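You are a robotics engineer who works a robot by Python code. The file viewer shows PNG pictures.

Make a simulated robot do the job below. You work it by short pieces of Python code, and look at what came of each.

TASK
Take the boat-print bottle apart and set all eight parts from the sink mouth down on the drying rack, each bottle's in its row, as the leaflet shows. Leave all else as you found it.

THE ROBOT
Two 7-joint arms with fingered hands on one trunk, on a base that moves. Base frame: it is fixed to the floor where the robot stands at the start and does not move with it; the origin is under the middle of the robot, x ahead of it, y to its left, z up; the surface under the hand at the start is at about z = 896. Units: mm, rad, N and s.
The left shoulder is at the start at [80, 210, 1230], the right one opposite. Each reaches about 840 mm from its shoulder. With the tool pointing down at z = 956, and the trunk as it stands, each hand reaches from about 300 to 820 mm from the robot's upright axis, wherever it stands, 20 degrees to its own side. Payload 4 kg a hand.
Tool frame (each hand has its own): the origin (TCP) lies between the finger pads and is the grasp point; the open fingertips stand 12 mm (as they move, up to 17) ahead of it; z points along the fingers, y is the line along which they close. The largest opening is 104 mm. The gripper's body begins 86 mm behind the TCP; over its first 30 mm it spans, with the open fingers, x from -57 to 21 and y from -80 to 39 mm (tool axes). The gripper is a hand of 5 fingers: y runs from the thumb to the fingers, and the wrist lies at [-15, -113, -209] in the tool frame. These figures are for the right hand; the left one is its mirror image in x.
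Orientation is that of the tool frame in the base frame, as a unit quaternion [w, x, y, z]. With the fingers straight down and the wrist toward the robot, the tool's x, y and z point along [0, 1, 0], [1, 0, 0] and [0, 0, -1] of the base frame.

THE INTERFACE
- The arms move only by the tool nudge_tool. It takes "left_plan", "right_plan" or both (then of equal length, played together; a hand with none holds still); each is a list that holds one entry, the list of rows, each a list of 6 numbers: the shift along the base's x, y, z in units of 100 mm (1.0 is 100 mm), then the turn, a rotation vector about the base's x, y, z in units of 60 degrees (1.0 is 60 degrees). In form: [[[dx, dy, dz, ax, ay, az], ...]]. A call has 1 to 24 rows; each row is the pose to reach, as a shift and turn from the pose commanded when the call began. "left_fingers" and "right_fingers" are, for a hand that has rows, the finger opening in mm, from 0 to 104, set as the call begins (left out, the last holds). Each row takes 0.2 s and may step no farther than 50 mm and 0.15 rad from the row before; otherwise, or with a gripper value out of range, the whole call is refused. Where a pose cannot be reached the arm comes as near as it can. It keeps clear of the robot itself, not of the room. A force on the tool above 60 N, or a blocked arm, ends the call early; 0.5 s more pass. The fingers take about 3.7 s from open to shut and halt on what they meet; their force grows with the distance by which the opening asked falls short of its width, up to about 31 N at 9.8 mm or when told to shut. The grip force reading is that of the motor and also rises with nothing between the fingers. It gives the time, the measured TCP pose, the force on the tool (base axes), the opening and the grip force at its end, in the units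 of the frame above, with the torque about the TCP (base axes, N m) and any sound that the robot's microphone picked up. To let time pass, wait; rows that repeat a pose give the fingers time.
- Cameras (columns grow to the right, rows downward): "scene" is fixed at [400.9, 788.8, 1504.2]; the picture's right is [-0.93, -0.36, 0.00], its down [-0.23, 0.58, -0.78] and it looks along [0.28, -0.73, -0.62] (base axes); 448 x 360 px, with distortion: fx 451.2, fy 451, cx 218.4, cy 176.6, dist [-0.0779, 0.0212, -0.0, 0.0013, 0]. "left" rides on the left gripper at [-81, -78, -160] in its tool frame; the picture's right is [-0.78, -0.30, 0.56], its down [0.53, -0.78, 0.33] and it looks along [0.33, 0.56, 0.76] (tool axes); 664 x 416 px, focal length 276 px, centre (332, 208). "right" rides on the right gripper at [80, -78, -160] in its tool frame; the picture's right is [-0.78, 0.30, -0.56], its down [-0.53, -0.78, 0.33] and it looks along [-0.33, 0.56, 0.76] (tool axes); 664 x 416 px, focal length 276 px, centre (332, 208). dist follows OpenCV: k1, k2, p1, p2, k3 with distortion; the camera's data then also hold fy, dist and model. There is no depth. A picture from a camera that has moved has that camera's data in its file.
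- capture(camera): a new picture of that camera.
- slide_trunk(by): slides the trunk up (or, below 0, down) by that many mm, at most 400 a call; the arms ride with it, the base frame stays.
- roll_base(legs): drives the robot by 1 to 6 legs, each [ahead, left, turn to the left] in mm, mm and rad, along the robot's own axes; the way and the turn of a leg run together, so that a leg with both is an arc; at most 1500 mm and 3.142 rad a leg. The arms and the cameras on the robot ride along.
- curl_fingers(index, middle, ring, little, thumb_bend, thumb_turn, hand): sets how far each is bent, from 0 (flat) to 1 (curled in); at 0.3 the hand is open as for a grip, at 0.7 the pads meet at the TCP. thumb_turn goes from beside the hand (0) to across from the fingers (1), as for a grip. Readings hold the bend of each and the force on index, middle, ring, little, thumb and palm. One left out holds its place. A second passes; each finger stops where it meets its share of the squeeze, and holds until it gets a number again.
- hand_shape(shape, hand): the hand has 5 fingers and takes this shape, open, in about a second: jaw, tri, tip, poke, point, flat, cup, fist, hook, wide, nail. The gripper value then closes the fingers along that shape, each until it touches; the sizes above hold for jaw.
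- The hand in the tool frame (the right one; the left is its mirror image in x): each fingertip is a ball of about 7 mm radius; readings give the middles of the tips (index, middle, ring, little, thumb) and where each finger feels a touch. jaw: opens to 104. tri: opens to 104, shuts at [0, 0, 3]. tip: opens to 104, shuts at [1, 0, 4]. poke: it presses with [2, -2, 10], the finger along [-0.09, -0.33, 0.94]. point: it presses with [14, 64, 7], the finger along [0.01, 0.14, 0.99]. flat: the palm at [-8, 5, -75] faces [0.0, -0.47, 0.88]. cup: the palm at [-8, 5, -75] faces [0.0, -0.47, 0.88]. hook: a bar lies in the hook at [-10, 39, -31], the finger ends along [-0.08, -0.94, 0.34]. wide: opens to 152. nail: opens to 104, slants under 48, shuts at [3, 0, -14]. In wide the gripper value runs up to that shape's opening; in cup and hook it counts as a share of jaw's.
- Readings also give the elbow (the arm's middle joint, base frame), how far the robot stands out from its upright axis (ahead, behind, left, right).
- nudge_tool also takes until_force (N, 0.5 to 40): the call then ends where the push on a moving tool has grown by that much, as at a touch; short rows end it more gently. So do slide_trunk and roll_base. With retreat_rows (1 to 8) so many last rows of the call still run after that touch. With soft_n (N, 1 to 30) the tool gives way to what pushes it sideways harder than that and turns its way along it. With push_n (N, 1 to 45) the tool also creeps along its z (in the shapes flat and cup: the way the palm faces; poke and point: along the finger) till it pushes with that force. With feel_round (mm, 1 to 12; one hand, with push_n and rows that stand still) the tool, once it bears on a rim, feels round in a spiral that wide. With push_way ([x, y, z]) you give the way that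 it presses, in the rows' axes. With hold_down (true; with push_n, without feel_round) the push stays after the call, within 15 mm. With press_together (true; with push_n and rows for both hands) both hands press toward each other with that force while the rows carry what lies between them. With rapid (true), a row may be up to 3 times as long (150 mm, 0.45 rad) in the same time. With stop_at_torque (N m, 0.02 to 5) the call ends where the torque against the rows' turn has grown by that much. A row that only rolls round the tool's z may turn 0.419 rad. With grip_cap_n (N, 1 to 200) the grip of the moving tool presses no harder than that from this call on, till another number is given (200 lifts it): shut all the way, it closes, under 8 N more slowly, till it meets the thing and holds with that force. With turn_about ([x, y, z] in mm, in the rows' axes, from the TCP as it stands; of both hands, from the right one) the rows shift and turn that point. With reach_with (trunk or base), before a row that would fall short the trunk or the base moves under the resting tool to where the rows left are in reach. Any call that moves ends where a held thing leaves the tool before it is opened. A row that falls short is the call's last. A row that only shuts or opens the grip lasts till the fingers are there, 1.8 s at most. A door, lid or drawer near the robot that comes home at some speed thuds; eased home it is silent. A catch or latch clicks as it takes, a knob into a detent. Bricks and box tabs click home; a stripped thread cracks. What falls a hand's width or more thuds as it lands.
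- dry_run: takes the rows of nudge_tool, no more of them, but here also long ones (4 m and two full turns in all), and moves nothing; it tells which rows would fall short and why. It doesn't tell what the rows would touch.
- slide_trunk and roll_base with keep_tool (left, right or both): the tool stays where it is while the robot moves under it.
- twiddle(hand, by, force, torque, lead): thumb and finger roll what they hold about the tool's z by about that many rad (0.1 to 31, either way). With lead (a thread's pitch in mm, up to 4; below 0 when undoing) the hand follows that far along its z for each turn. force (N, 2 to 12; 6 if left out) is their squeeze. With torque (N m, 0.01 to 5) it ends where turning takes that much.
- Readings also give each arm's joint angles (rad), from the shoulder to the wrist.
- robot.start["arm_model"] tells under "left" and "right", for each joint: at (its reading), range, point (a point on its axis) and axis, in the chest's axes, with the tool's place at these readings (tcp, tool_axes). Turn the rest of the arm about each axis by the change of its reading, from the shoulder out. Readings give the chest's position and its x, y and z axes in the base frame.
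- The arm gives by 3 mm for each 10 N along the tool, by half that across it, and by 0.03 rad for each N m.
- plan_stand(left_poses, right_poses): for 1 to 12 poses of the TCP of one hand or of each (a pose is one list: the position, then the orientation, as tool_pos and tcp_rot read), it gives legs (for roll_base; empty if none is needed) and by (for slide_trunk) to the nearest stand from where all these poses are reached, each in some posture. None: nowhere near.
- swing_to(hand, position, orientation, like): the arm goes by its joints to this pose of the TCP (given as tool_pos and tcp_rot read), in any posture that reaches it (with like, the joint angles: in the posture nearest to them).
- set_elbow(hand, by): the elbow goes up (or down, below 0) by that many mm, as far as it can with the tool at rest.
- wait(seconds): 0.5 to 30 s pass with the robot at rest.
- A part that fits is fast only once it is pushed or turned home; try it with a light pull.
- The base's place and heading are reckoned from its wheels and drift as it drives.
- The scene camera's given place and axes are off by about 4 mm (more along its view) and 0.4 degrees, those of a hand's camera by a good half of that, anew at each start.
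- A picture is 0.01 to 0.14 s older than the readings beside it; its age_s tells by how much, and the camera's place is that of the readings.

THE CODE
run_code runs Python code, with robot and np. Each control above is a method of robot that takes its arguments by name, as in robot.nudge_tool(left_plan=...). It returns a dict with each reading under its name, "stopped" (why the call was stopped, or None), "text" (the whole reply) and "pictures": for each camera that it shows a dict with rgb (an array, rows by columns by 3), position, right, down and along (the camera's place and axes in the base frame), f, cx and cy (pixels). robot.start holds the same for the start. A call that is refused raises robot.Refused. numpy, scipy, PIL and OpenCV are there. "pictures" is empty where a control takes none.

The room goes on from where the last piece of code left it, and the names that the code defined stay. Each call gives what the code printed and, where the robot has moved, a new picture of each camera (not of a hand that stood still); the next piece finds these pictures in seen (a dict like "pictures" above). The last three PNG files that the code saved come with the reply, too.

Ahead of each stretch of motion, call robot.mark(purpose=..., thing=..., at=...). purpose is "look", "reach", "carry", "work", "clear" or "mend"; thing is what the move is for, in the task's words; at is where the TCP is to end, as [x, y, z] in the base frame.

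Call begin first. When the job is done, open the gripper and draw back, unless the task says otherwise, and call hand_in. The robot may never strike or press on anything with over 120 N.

Request:
begin()

```text
The code runs in /workdir/runs/start0.
clock: 0.0
left_tool_pos: [452.3, 248.7, 1030.8]
left_tcp_rot: [-0.001, 0.707, 0.707, -0.001]
left_ft_force: [0.5, -0.8, 0.4]
left_ft_torque: [-0.02, 0.0, 0.03]
left_finger_gap: 103.8
left_grip_force: 0.0
left_shape: jaw
left_bend: [0.3, 0.3, 0.3, 0.3, 0.3, 0.97]
left_finger forces: [0.0, 0.0, 0.0, 0.1, 0.0, 0.0]
left_fingertips: [[-5.9, 58.6, 3.2], [11.0, 58.3, 4.1], [28.6, 59.8, -0.3], [42.4, 57.0, -18.1], [0.3, -59.2, 2.0]]
left_joint angles: [0.36, 0.569, -0.173, 2.107, 0.223, -2.012, -0.017]
left_elbow: [213.6, 263.0, 966.3]
right_tool_pos: [494.2, -245.5, 1048.8]
right_tcp_rot: [0.0, 0.707, 0.707, 0.0]
right_ft_force: [0.4, 0.4, -0.1]
right_ft_torque: [-0.01, 0.01, 0.0]
right_finger_gap: 103.7
right_grip_force: 0.1
right_shape: jaw
right_bend: [0.3, 0.3, 0.3, 0.3, 0.3, 0.97]
right_finger forces: [0.1, 0.0, 0.0, 0.0, 0.0, 0.0]
right_fingertips: [[5.9, 58.1, 3.4], [-10.6, 58.9, 4.1], [-27.7, 58.9, 0.5], [-43.6, 57.3, -18.6], [-0.6, -58.9, 2.2]]
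right_joint angles: [0.377, 0.71, -0.26, 1.948, 0.264, -1.97, 0.065]
right_elbow: [245.5, -280.7, 992.6]
trunk travel left (down, up): [-605.0, 235.0]
robot x, y, heading: [-0.0, 3.7, 0.001]
stands out: [571.0, 270.0, 320.0, 336.0]
chest position: [2.5, 0.8, 1229.6]
chest axes: [[1.0, 0.0, -0.0024], [0.0, 1.0, 0.0], [0.0024, 0.0, 1.0]]
at 0 s; pictures: scene, right, left
```

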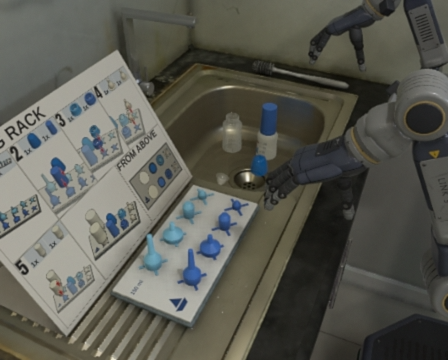

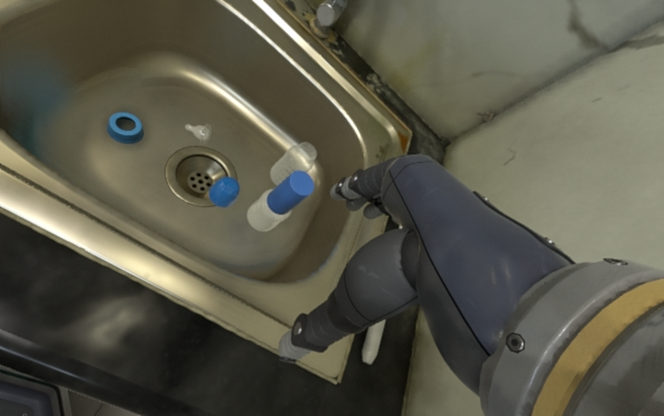

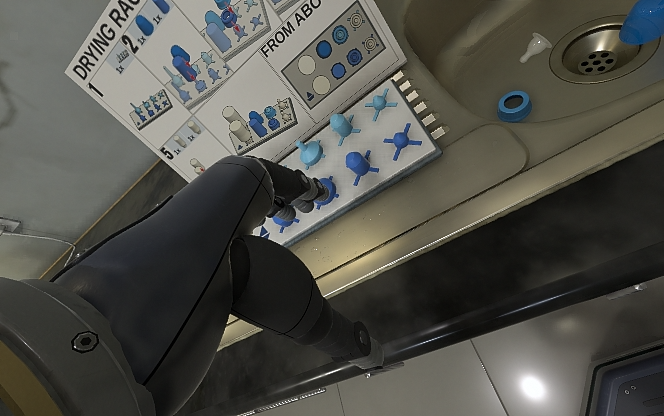

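```python
from PIL import Image
import cv2, json
print(robot.start.keys())
P=robot.start['pictures']
for k,v in P.items():
    print(k,{a:(b if a!='rgb' else b.shape) for a,b in v.items()})
def save(pic,name,box=None,s=3):
    im=pic['rgb'] if isinstance(pic,dict) else pic
    if box: im=im[box[1]:box[3],box[0]:box[2]]
    Image.fromarray(np.ascontiguousarray(im).astype(np.uint8)).resize((int(im.shape[1]*s),int(im.shape[0]*s)),Image.BICUBIC).save(name)
save(P['scene'],'a.png',s=3)
save(P['left'],'b.png',(60,0,460,260),4)
save(P['right'],'c.png',(80,60,380,280),4)
print(robot.start['arm_model'])
```

```text
dict_keys(['stopped', 'text', 'clock', 'left_tool_pos', 'left_tcp_rot', 'left_ft_force', 'left_ft_torque', 'left_finger_gap', 'left_grip_force', 'left_shape', 'left_bend', 'left_finger forces', 'left_fingertips', 'left_joint angles', 'left_elbow', 'right_tool_pos', 'right_tcp_rot', 'right_ft_force', 'right_ft_torque', 'right_finger_gap', 'right_grip_force', 'right_shape', 'right_bend', 'right_finger forces', 'right_fingertips', 'right_joint angles', 'right_elbow', 'trunk travel left (down, up)', 'robot x, y, heading', 'stands out', 'chest position', 'chest axes', 'pictures', 'arm_model'])
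scene {'position': array([ 400.9,  788.8, 1504.2]), 'right': array([-0.9322, -0.3619,  0.    ]), 'down': array([-0.2258,  0.5816, -0.7815]), 'along': array([ 0.2828, -0.7286, -0.6239]), 'f': 451.2, 'cx': 218.4, 'cy': 176.6, 'fy': 451.0, 'dist': array([-0.0779,  0.0212, -0.    ,  0.0013,  0.    ]), 'model': 'radial', 'age_s': 0.111, 'rgb': (360, 448, 3)}
right {'position': array([ 417.7, -162.9, 1208.3]), 'right': array([ 0.296 , -0.7762,  0.5567]), 'down': array([-0.7776, -0.5343, -0.3314]), 'along': array([ 0.5547, -0.3348, -0.7617]), 'f': 275.9, 'cx': 332.0, 'cy': 208.0, 'age_s': 0.122, 'rgb': (416, 664, 3)}
left {'position': array([ 374.7,  167.8, 1190.4]), 'right': array([-0.2979, -0.7761, -0.5558]), 'down': array([-0.7761,  0.5359, -0.3322]), 'along': array([ 0.5557,  0.3325, -0.762 ]), 'f': 275.9, 'cx': 332.0, 'cy': 208.0, 'age_s': 0.136, 'rgb': (416, 664, 3)}
{'left': {'at': [0.35901, 0.5681, -0.17349, 2.10661, 0.22375, -2.01271, -0.0171], 'range': [[-1.8675, 1.8675], [-1.15192, 2.16421], [-2.56563, 2.56563], [0.03491, 2.56563], [-2.86234, 2.86234], [-2.00713, 2.00713], [-3.00197, 3.00197]], 'point': [[76.8, 210.0, 70.3], [77.0, 210.0, 0.3], [122.5, 227.0, -75.5], [212.0, 264.1, -262.9], [239.0, 261.0, -168.6], [333.1, 264.2, 12.4], [375.4, 264.2, -43.4]], 'axis': [[-0.0024, 0.0, 1.0], [0.3514, -0.9362, 0.0009], [-0.5059, -0.1891, 0.8416], [0.2102, -0.9733, -0.0923], [-0.4611, -0.0154, -0.8872], [0.0136, -0.9999, 0.0103], [-0.6048, 0.0, 0.7964]], 'slides': [False, False, False, False, False, False, False], 'tcp': [447.3, 249.2, -196.4], 'tool_axes': [[-0.0001, 1.0, 0.0], [1.0, 0.0001, 0.0037], [0.0037, 0.0, -1.0]]}, 'right': {'at': [0.37751, 0.70983, -0.26005, 1.94814, 0.26267, -1.971, 0.06528], 'range': [[-1.8675, 1.8675], [-1.15192, 2.16421], [-2.56563, 2.56563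], [0.03491, 2.56563], [-2.86234, 2.86234], [-2.00713, 2.00713], [-3.00197, 3.00197]], 'point': [[76.8, -210.0, 70.3], [77.0, -210.0, 0.3], [131.7, -231.6, -67.8], [243.8, -281.4, -239.4], [274.4, -271.0, -146.8], [375.6, -258.8, 29.9], [418.0, -258.8, -25.9]], 'axis': [[0.0024, 0.0, -1.0], [-0.3686, -0.9296, -0.0009], [0.6077, -0.2402, -0.7569], [-0.1753, -0.9702, 0.1672], [0.4961, 0.0596, 0.8662], [0.0516, -0.9979, 0.0391], [0.6049, 0.0001, -0.7963]], 'slides': [False, False, False, False, False, False, False], 'tcp': [489.9, -243.8, -178.9], 'tool_axes': [[0.0003, 1.0, 0.0003], [1.0, -0.0003, 0.0039], [0.0039, 0.0003, -1.0]]}}
at 0 s; pictures: a.png, b.png, c.png
```

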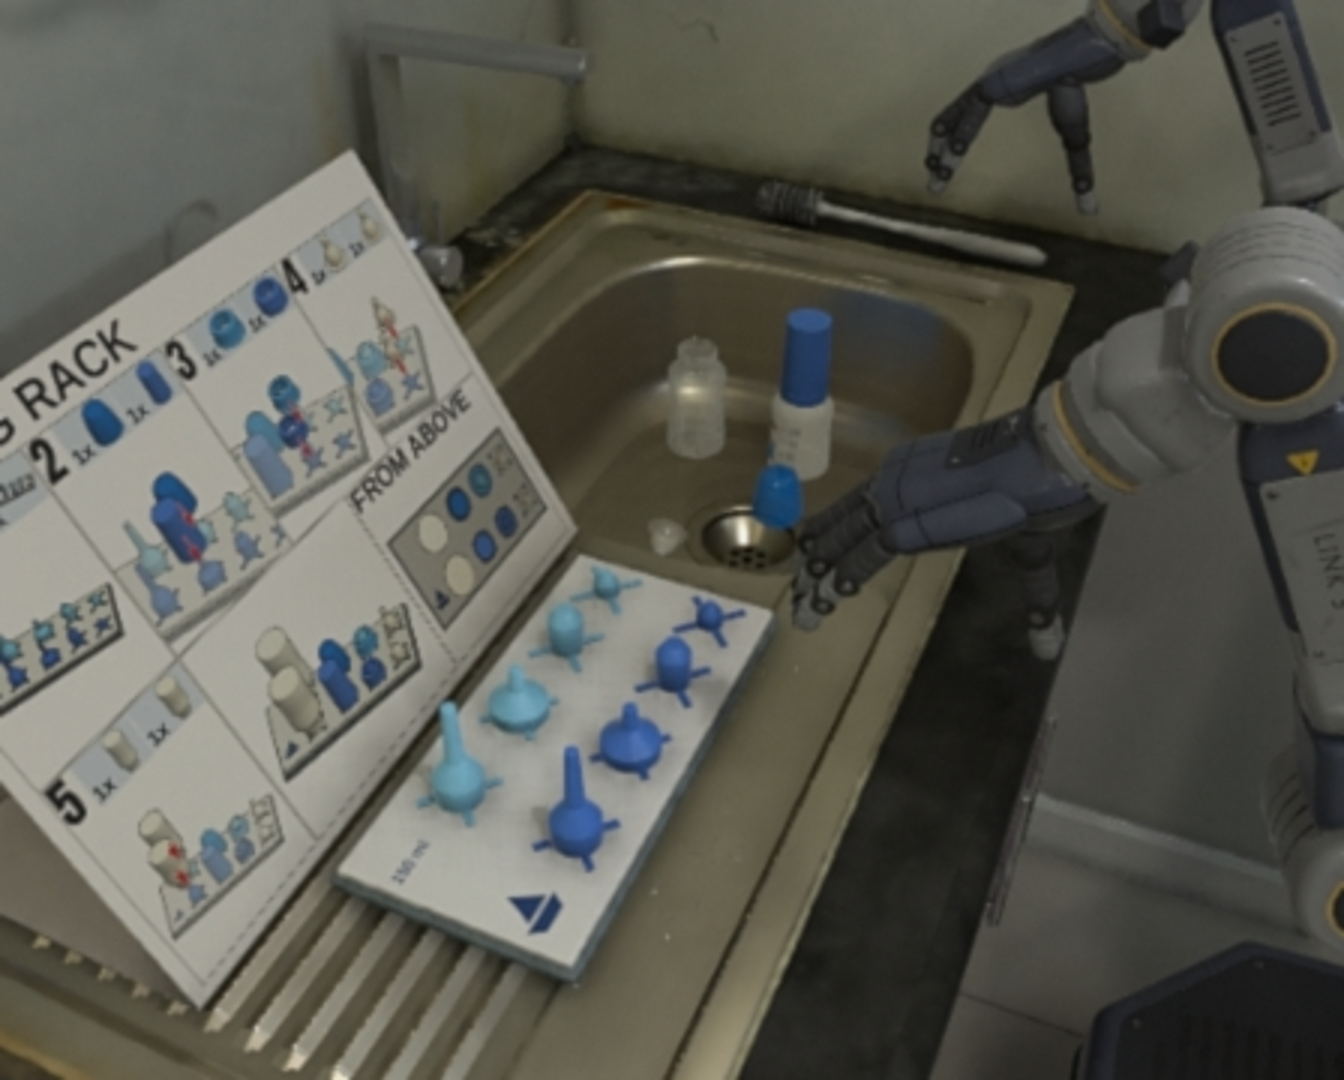

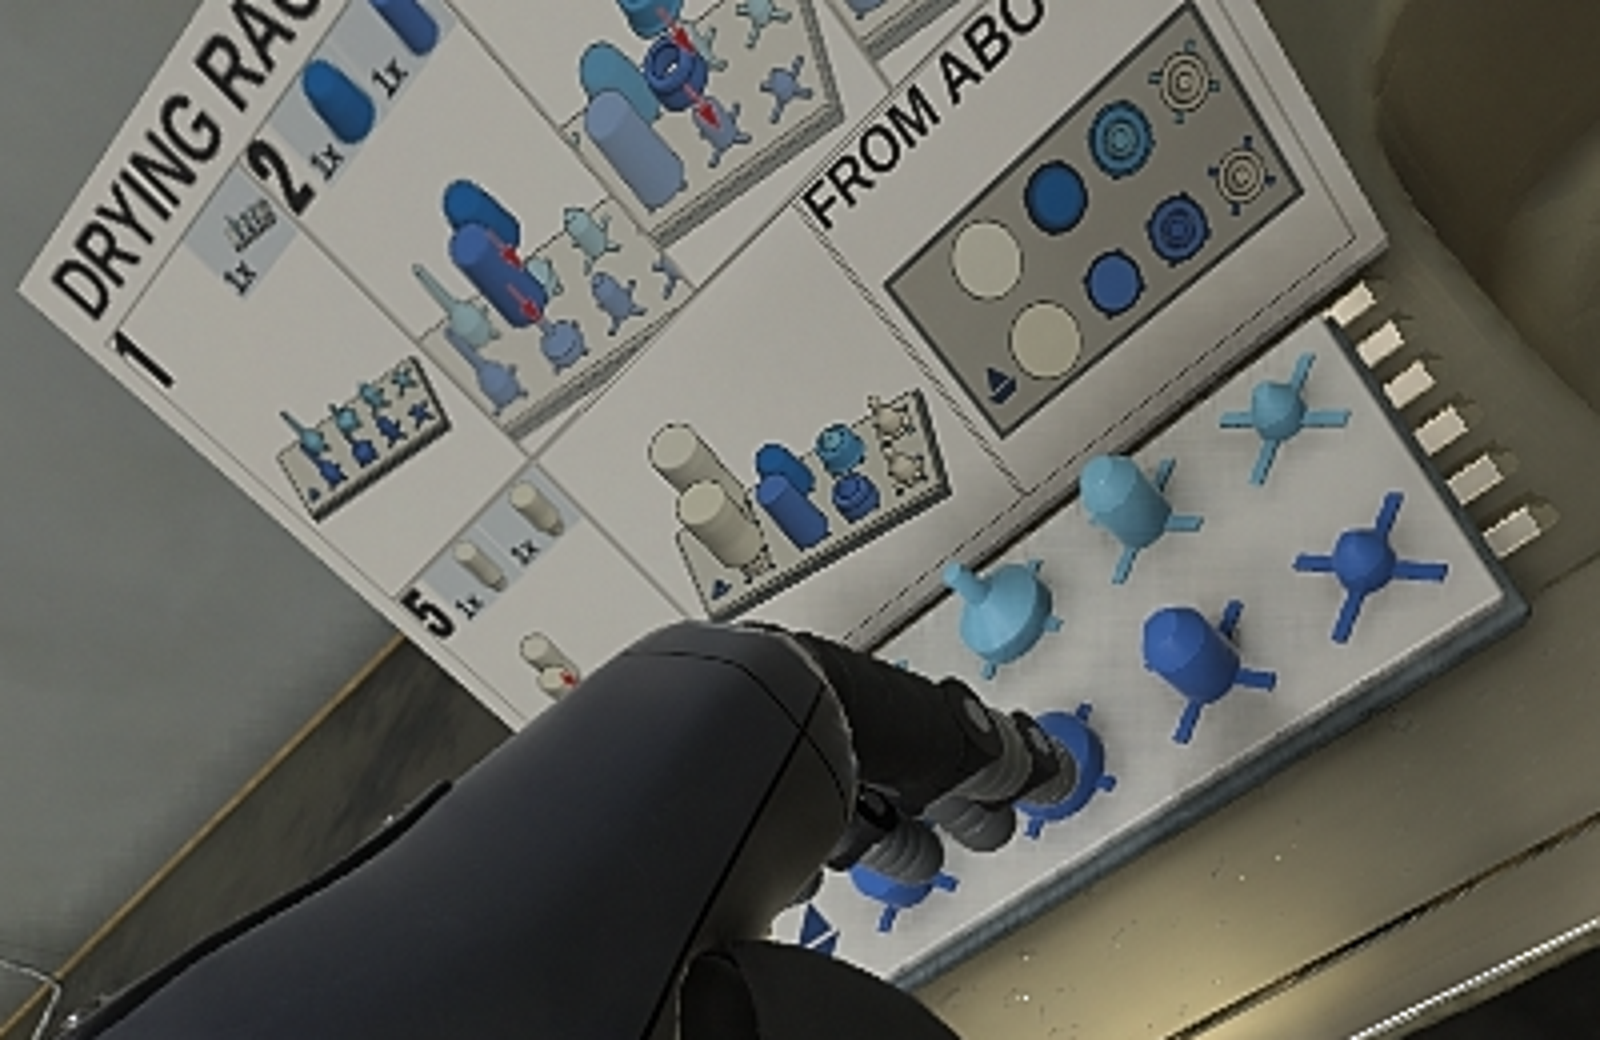

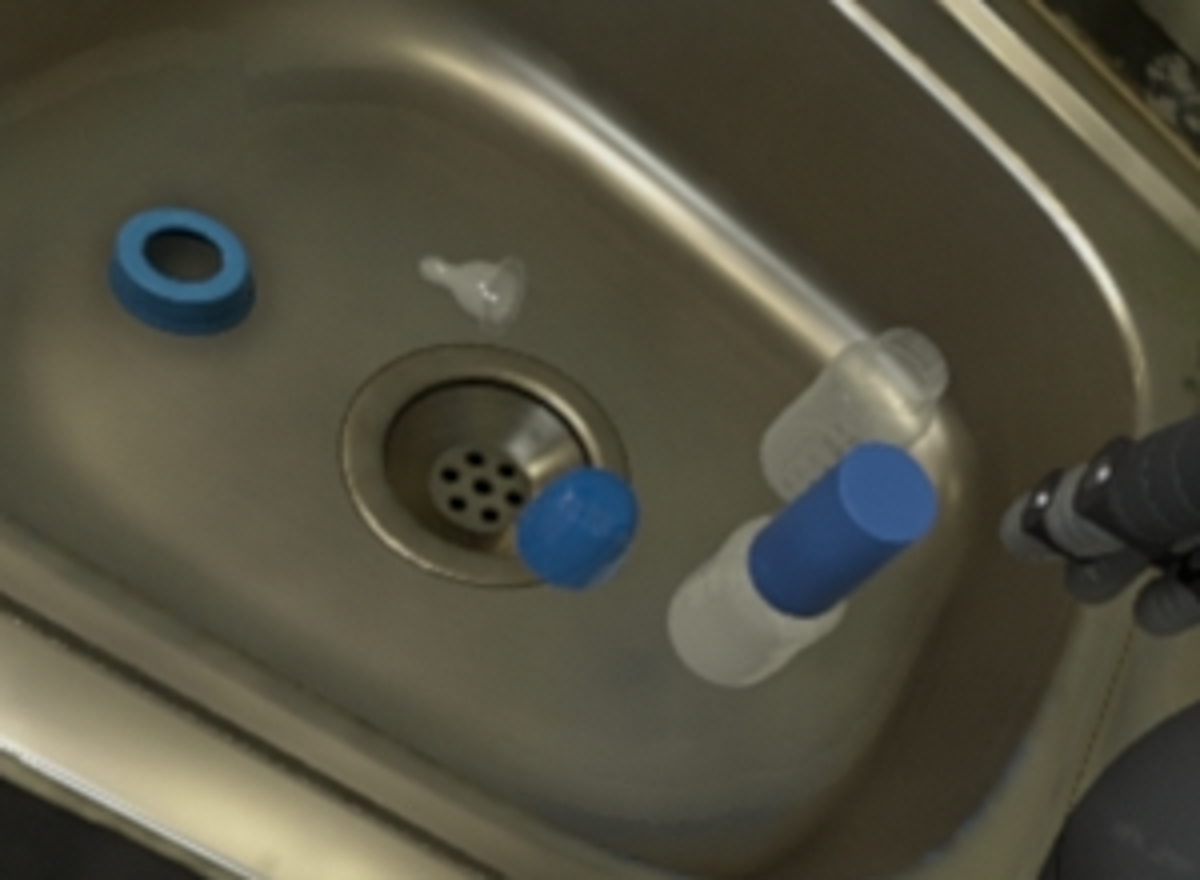

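```python
from scipy.spatial.transform import Rotation as Rot
np.set_printoptions(precision=1,suppress=True,linewidth=160)
def cap(cam,n=1):
    ims=[]
    for i in range(n):
        r=robot.capture(camera=cam); p=r['pictures'][cam]; ims.append(p['rgb'].astype(float))
    p=dict(p); p['rgb']=np.mean(ims,0); return p
def Kd(p):
    K=np.array([[p['f'],0,p['cx']],[0,p.get('fy',p['f']),p['cy']],[0,0,1.]]); d=np.array(p.get('dist',np.zeros(5)),float); return K,d
def Rc(p): return np.array([p['right'],p['down'],p['along']],float)
def ray(p,uv):
    K,d=Kd(p); x=cv2.undistortPoints(np.array([[uv]],float),K,d)[0,0]
    v=Rc(p).T@np.array([x[0],x[1],1]); return np.array(p['position'],float),v/np.linalg.norm(v)
def proj(p,X):
    K,d=Kd(p); X=np.atleast_2d(np.array(X,float)); Xc=(X-p['position'])@Rc(p).T
    uv,_=cv2.projectPoints(Xc,np.zeros(3),np.zeros(3),K,d); return uv.reshape(-1,2).squeeze()
def onz(p,uv,z):
    o,v=ray(p,uv); return o+v*(z-o[2])/v[2]
def tri(*obs):
    A=np.zeros((3,3));b=np.zeros(3);rs=[]
    for p,uv in obs:
        o,v=ray(p,uv);M=np.eye(3)-np.outer(v,v);A+=M;b+=M@o;rs.append((o,M))
    X=np.linalg.solve(A,b); return X,np.array([np.linalg.norm(M@(X-o)) for o,M in rs])
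from PIL import ImageDraw
def view(p,name,box=None,s=4,gain=1.0,grid=10,pts=None,lines=None):
    im=p['rgb']; H,W=im.shape[:2]
    if box is None: box=(0,0,W,H)
    box=[max(0,int(box[0])),max(0,int(box[1])),min(W,int(box[2])),min(H,int(box[3]))]
    c=np.clip(im[box[1]:box[3],box[0]:box[2]].astype(np.float32)*gain,0,255)
    c=cv2.resize(c,None,fx=s,fy=s,interpolation=cv2.INTER_CUBIC)
    I=Image.fromarray(np.clip(c,0,255).astype(np.uint8)); D=ImageDraw.Draw(I)
    f=lambda u,v:((u-box[0]+.5)*s,(v-box[1]+.5)*s)
    if grid:
        for u in range(-(-box[0]//grid)*grid,box[2],grid):
            x,_=f(u,0); D.line([x,0,x,8],fill='yellow'); D.text((x-8,9),str(u),fill='yellow')
            for v in range(-(-box[1]//grid)*grid,box[3],grid):
                x,y=f(u,v); D.point([x,y],fill='yellow');D.point([x+1,y],fill='yellow')
        for v in range(-(-box[1]//grid)*grid,box[3],grid):
            _,y=f(0,v); D.line([0,y,8,y],fill='yellow'); D.text((10,y-5),str(v),fill='yellow')
    for q in (pts if pts is not None else []):
        x,y=f(*q); D.ellipse([x-2,y-2,x+2,y+2],outline='red')
    for L in (lines or []):
        D.line([f(*q) for q in L],fill=(255,60,60))
    I.save(name)
S0=cap('scene',12);L0=cap('left',12);R0=cap('right',12)
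view(S0,'a.png',(0,40,200,220),7,1.3,20)
view(S0,'b.png',(100,170,270,335),8,1.3)
view(S0,'c.png',(200,90,300,200),11,1.5)
```

```text
at 0 s; pictures: a.png, b.png, c.png
```

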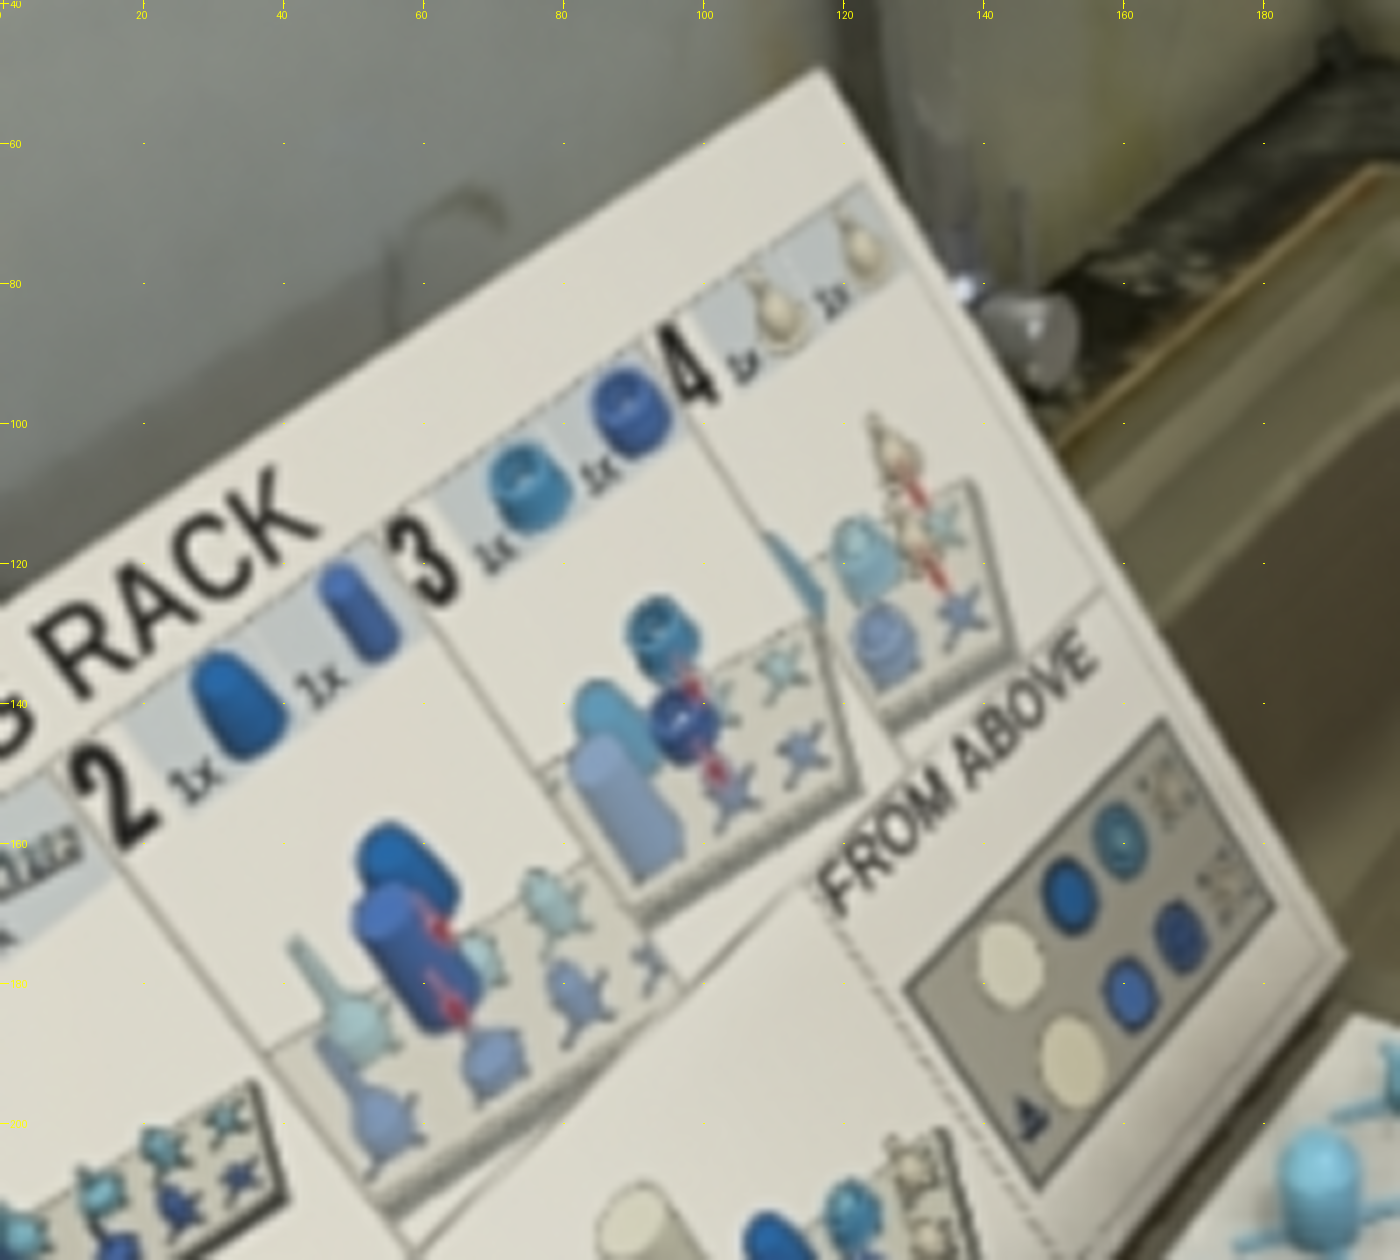

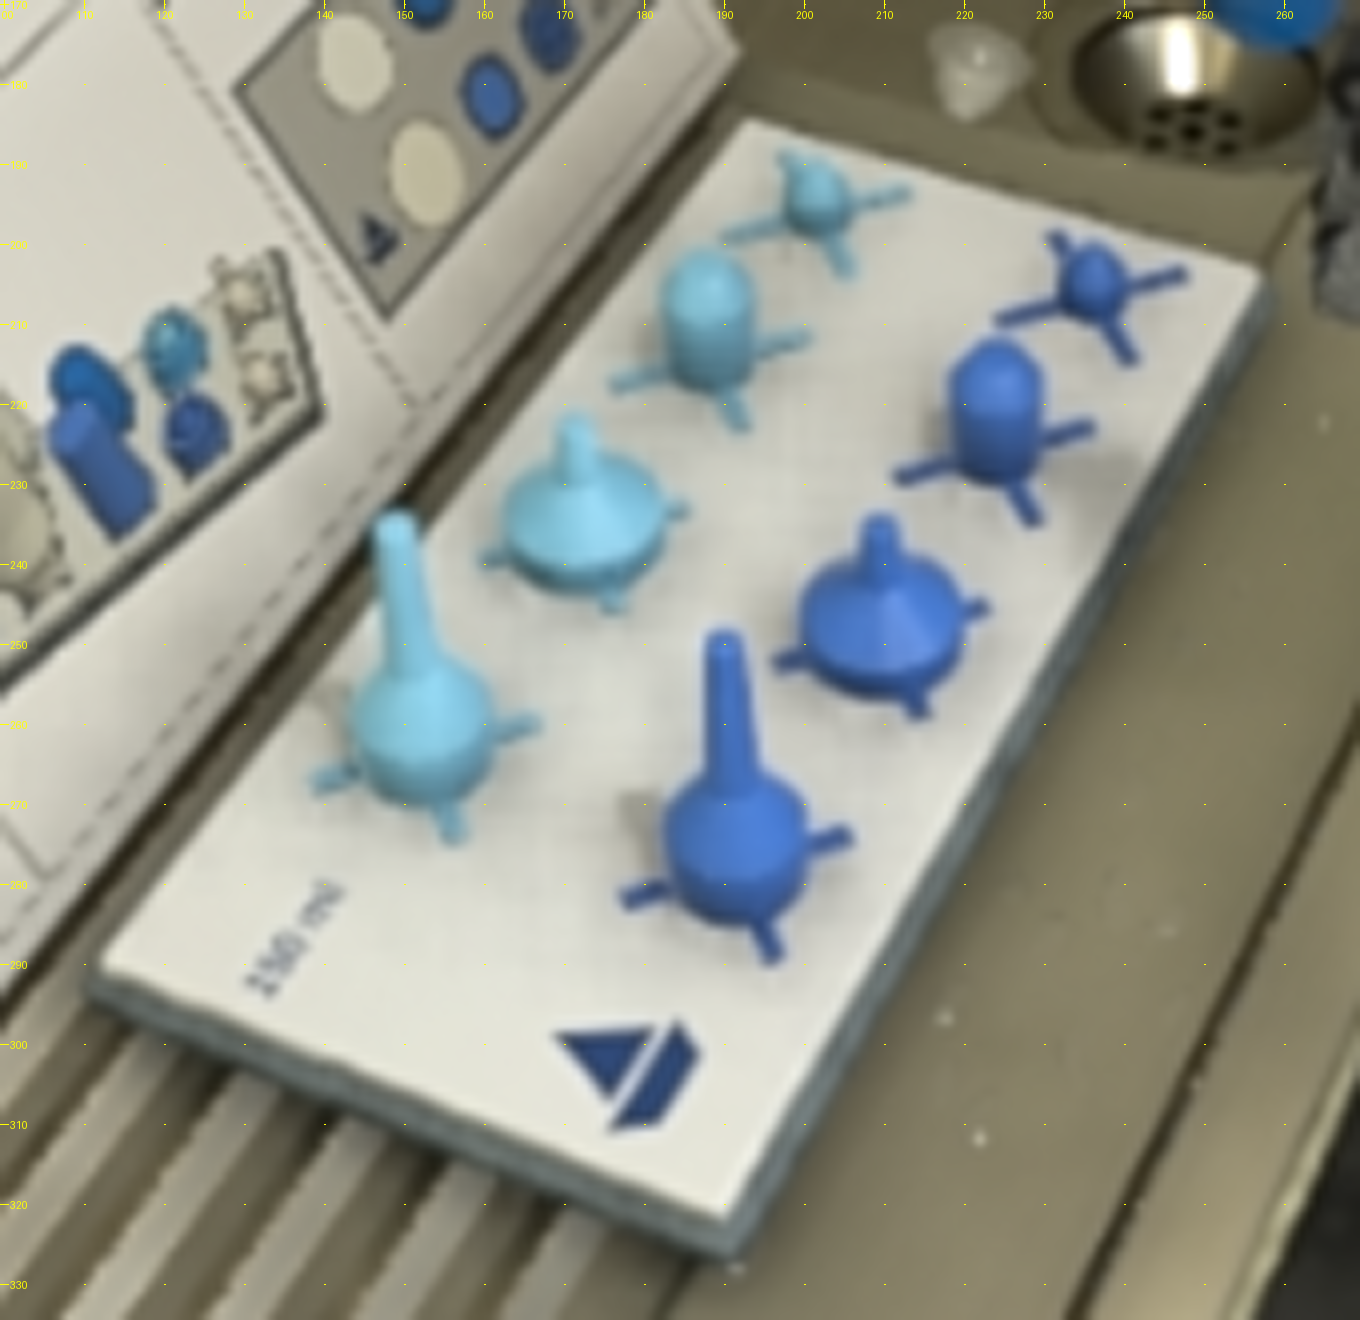

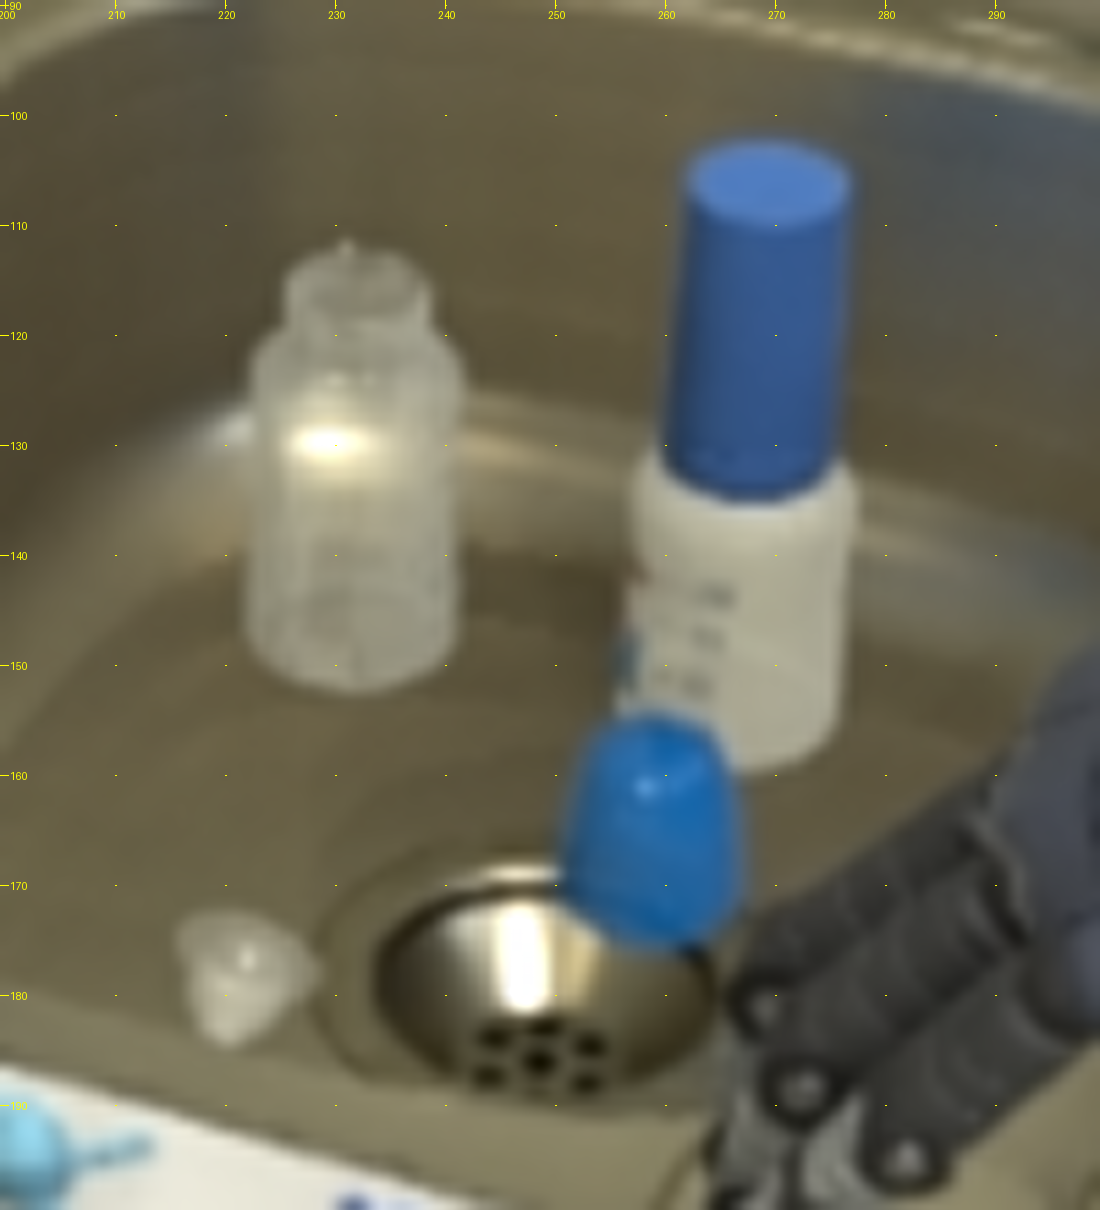

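```python
view(L0,'a.png',(255,70,455,250),7,1.4)
view(L0,'b.png',(480,0,664,135),8,1.6)
view(R0,'c.png',(95,95,330,245),6,1.4)
```

```text
at 0 s; pictures: a.png, b.png, c.png
```

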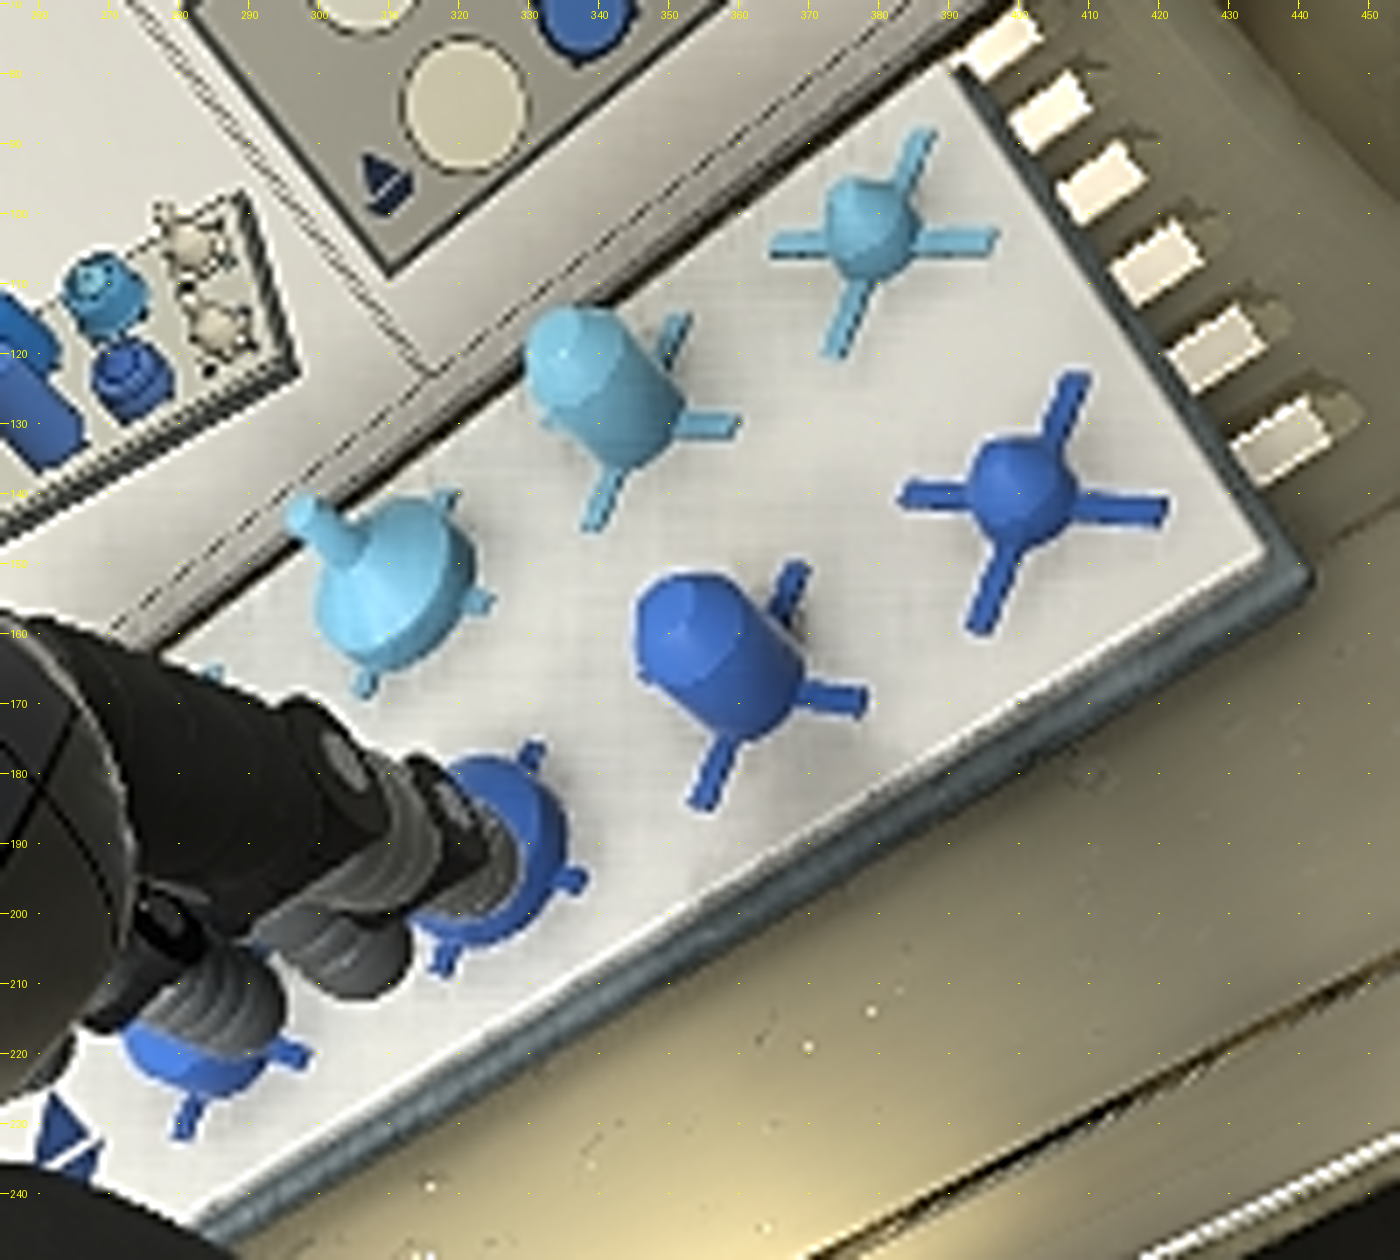

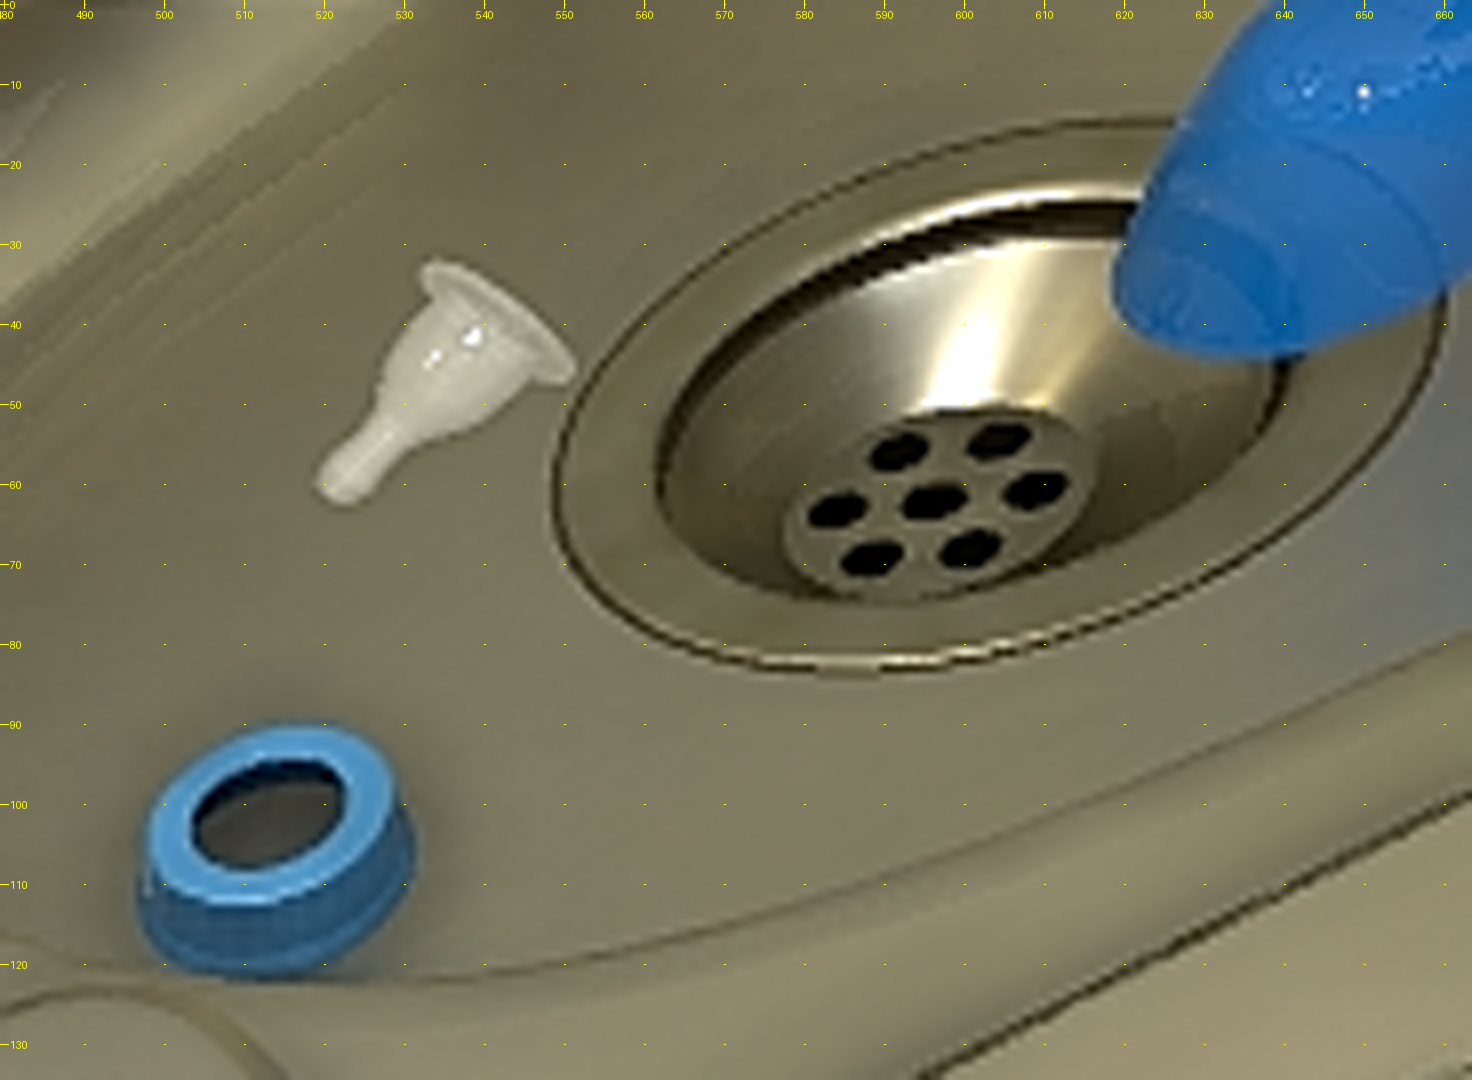

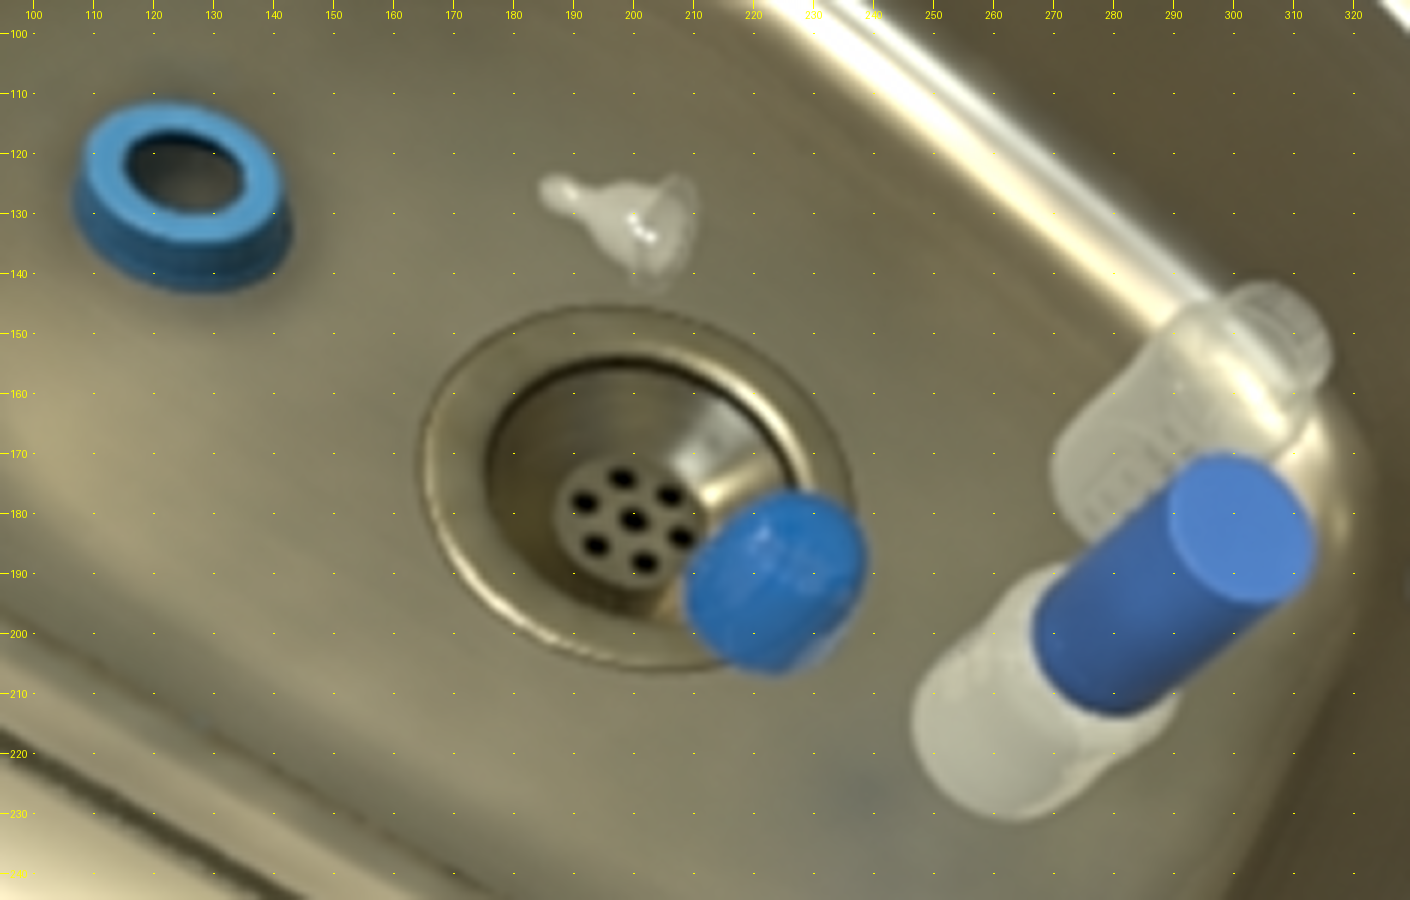

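```python
def T(n,*o):
    X,e=tri(*o);print(n,X,e);return X
T('drain',(S0,(248.5,186)),(L0,(596.2,62)),(R0,(200,181.2)))
T('drainLR',(L0,(596.2,62)),(R0,(200,181.2)))
T('ring top',(L0,(513,101.5)),(R0,(125,123)))
T('teat tip',(L0,(522.5,59.5)),(R0,(187,126.3)),(S0,(220,182.5)))
T('teat tip',(L0,(522.5,59.5)),(R0,(187,126.3)))
T('teat base',(L0,(541.7,39.7)),(R0,(205,133)))
T('boatcap top',(S0,(269.3,106.2)),(R0,(301.3,182.5)))
T('cap2 top',(S0,(259,157.5)),(R0,(229.5,186.5)))
T('bottle2 mouth',(S0,(232,116)),(R0,(307,151)))
# rack
T('teatpeg A rib',(S0,(247.5,203.6)),(L0,(421,142.5)))
T('teatpeg A rib',(S0,(241,214.8)),(L0,(394.3,159.5)))
T('teatpeg A rib',(S0,(223.8,209.5)),(L0,(383,140)))
T('teatpeg A rib',(S0,(231,198.7)),(L0,(408,123)))
T('corner',(S0,(257,203.5)),(L0,(435.5,148)))
T('corner',(S0,(192.5,184)),(L0,(390,79)))
T('cappeg B top',(S0,(171.3,222.3)),(L0,(298,143)))
T('ringpeg B top',(S0,(187.7,203)),(L0,(335,118.5)))
T('ringpeg A top',(S0,(224,214.5)),(L0,(351.2,157.3)))
view(R0,'a.png',s=2,gain=1.4,grid=50)
view(L0,'b.png',s=2,gain=1.4,grid=50)
view(S0,'c.png',s=3,gain=1.4,grid=20)
```

```text
drain [ 661.9 -121.1  718.7] [4.1 3.4 4. ]
drainLR [ 655.5 -119.9  726.7] [1.4 1.4]
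ring top [652.5   5.7 768.4] [1. 1.]
teat tip [719.2 -53.8 759. ] [2.2 4.8 6.6]
teat tip [717.5 -53.  755.9] [1.7 1.7]
teat base [717.9 -83.  768.4] [1.4 1.4]
boatcap top [ 652.7 -241.4  900.9] [4. 4.]
cap2 top [ 650.2 -165.6  784.1] [4.6 4.6]
bottle2 mouth [ 756.4 -238.8  848.8] [4.4 4.4]
teatpeg A rib [585.9 152.8 908.7] [0.8 0.8]
teatpeg A rib [587.  188.9 909.9] [0.8 0.8]
teatpeg A rib [622.5 187.9 911. ] [0.7 0.7]
teatpeg A rib [621.1 151.7 909.8] [0.3 0.3]
corner [569.  143.8 906.9] [0.8 0.8]
corner [711.7 135.4 907.1] [1.2 1.2]
cappeg B top [684.  287.8 945.7] [0.7 0.7]
ringpeg B top [681.1 224.7 939.6] [0.6 0.6]
ringpeg A top [606.7 228.8 938.8] [1.1 1.1]
at 0 s; pictures: a.png, b.png, c.png
```

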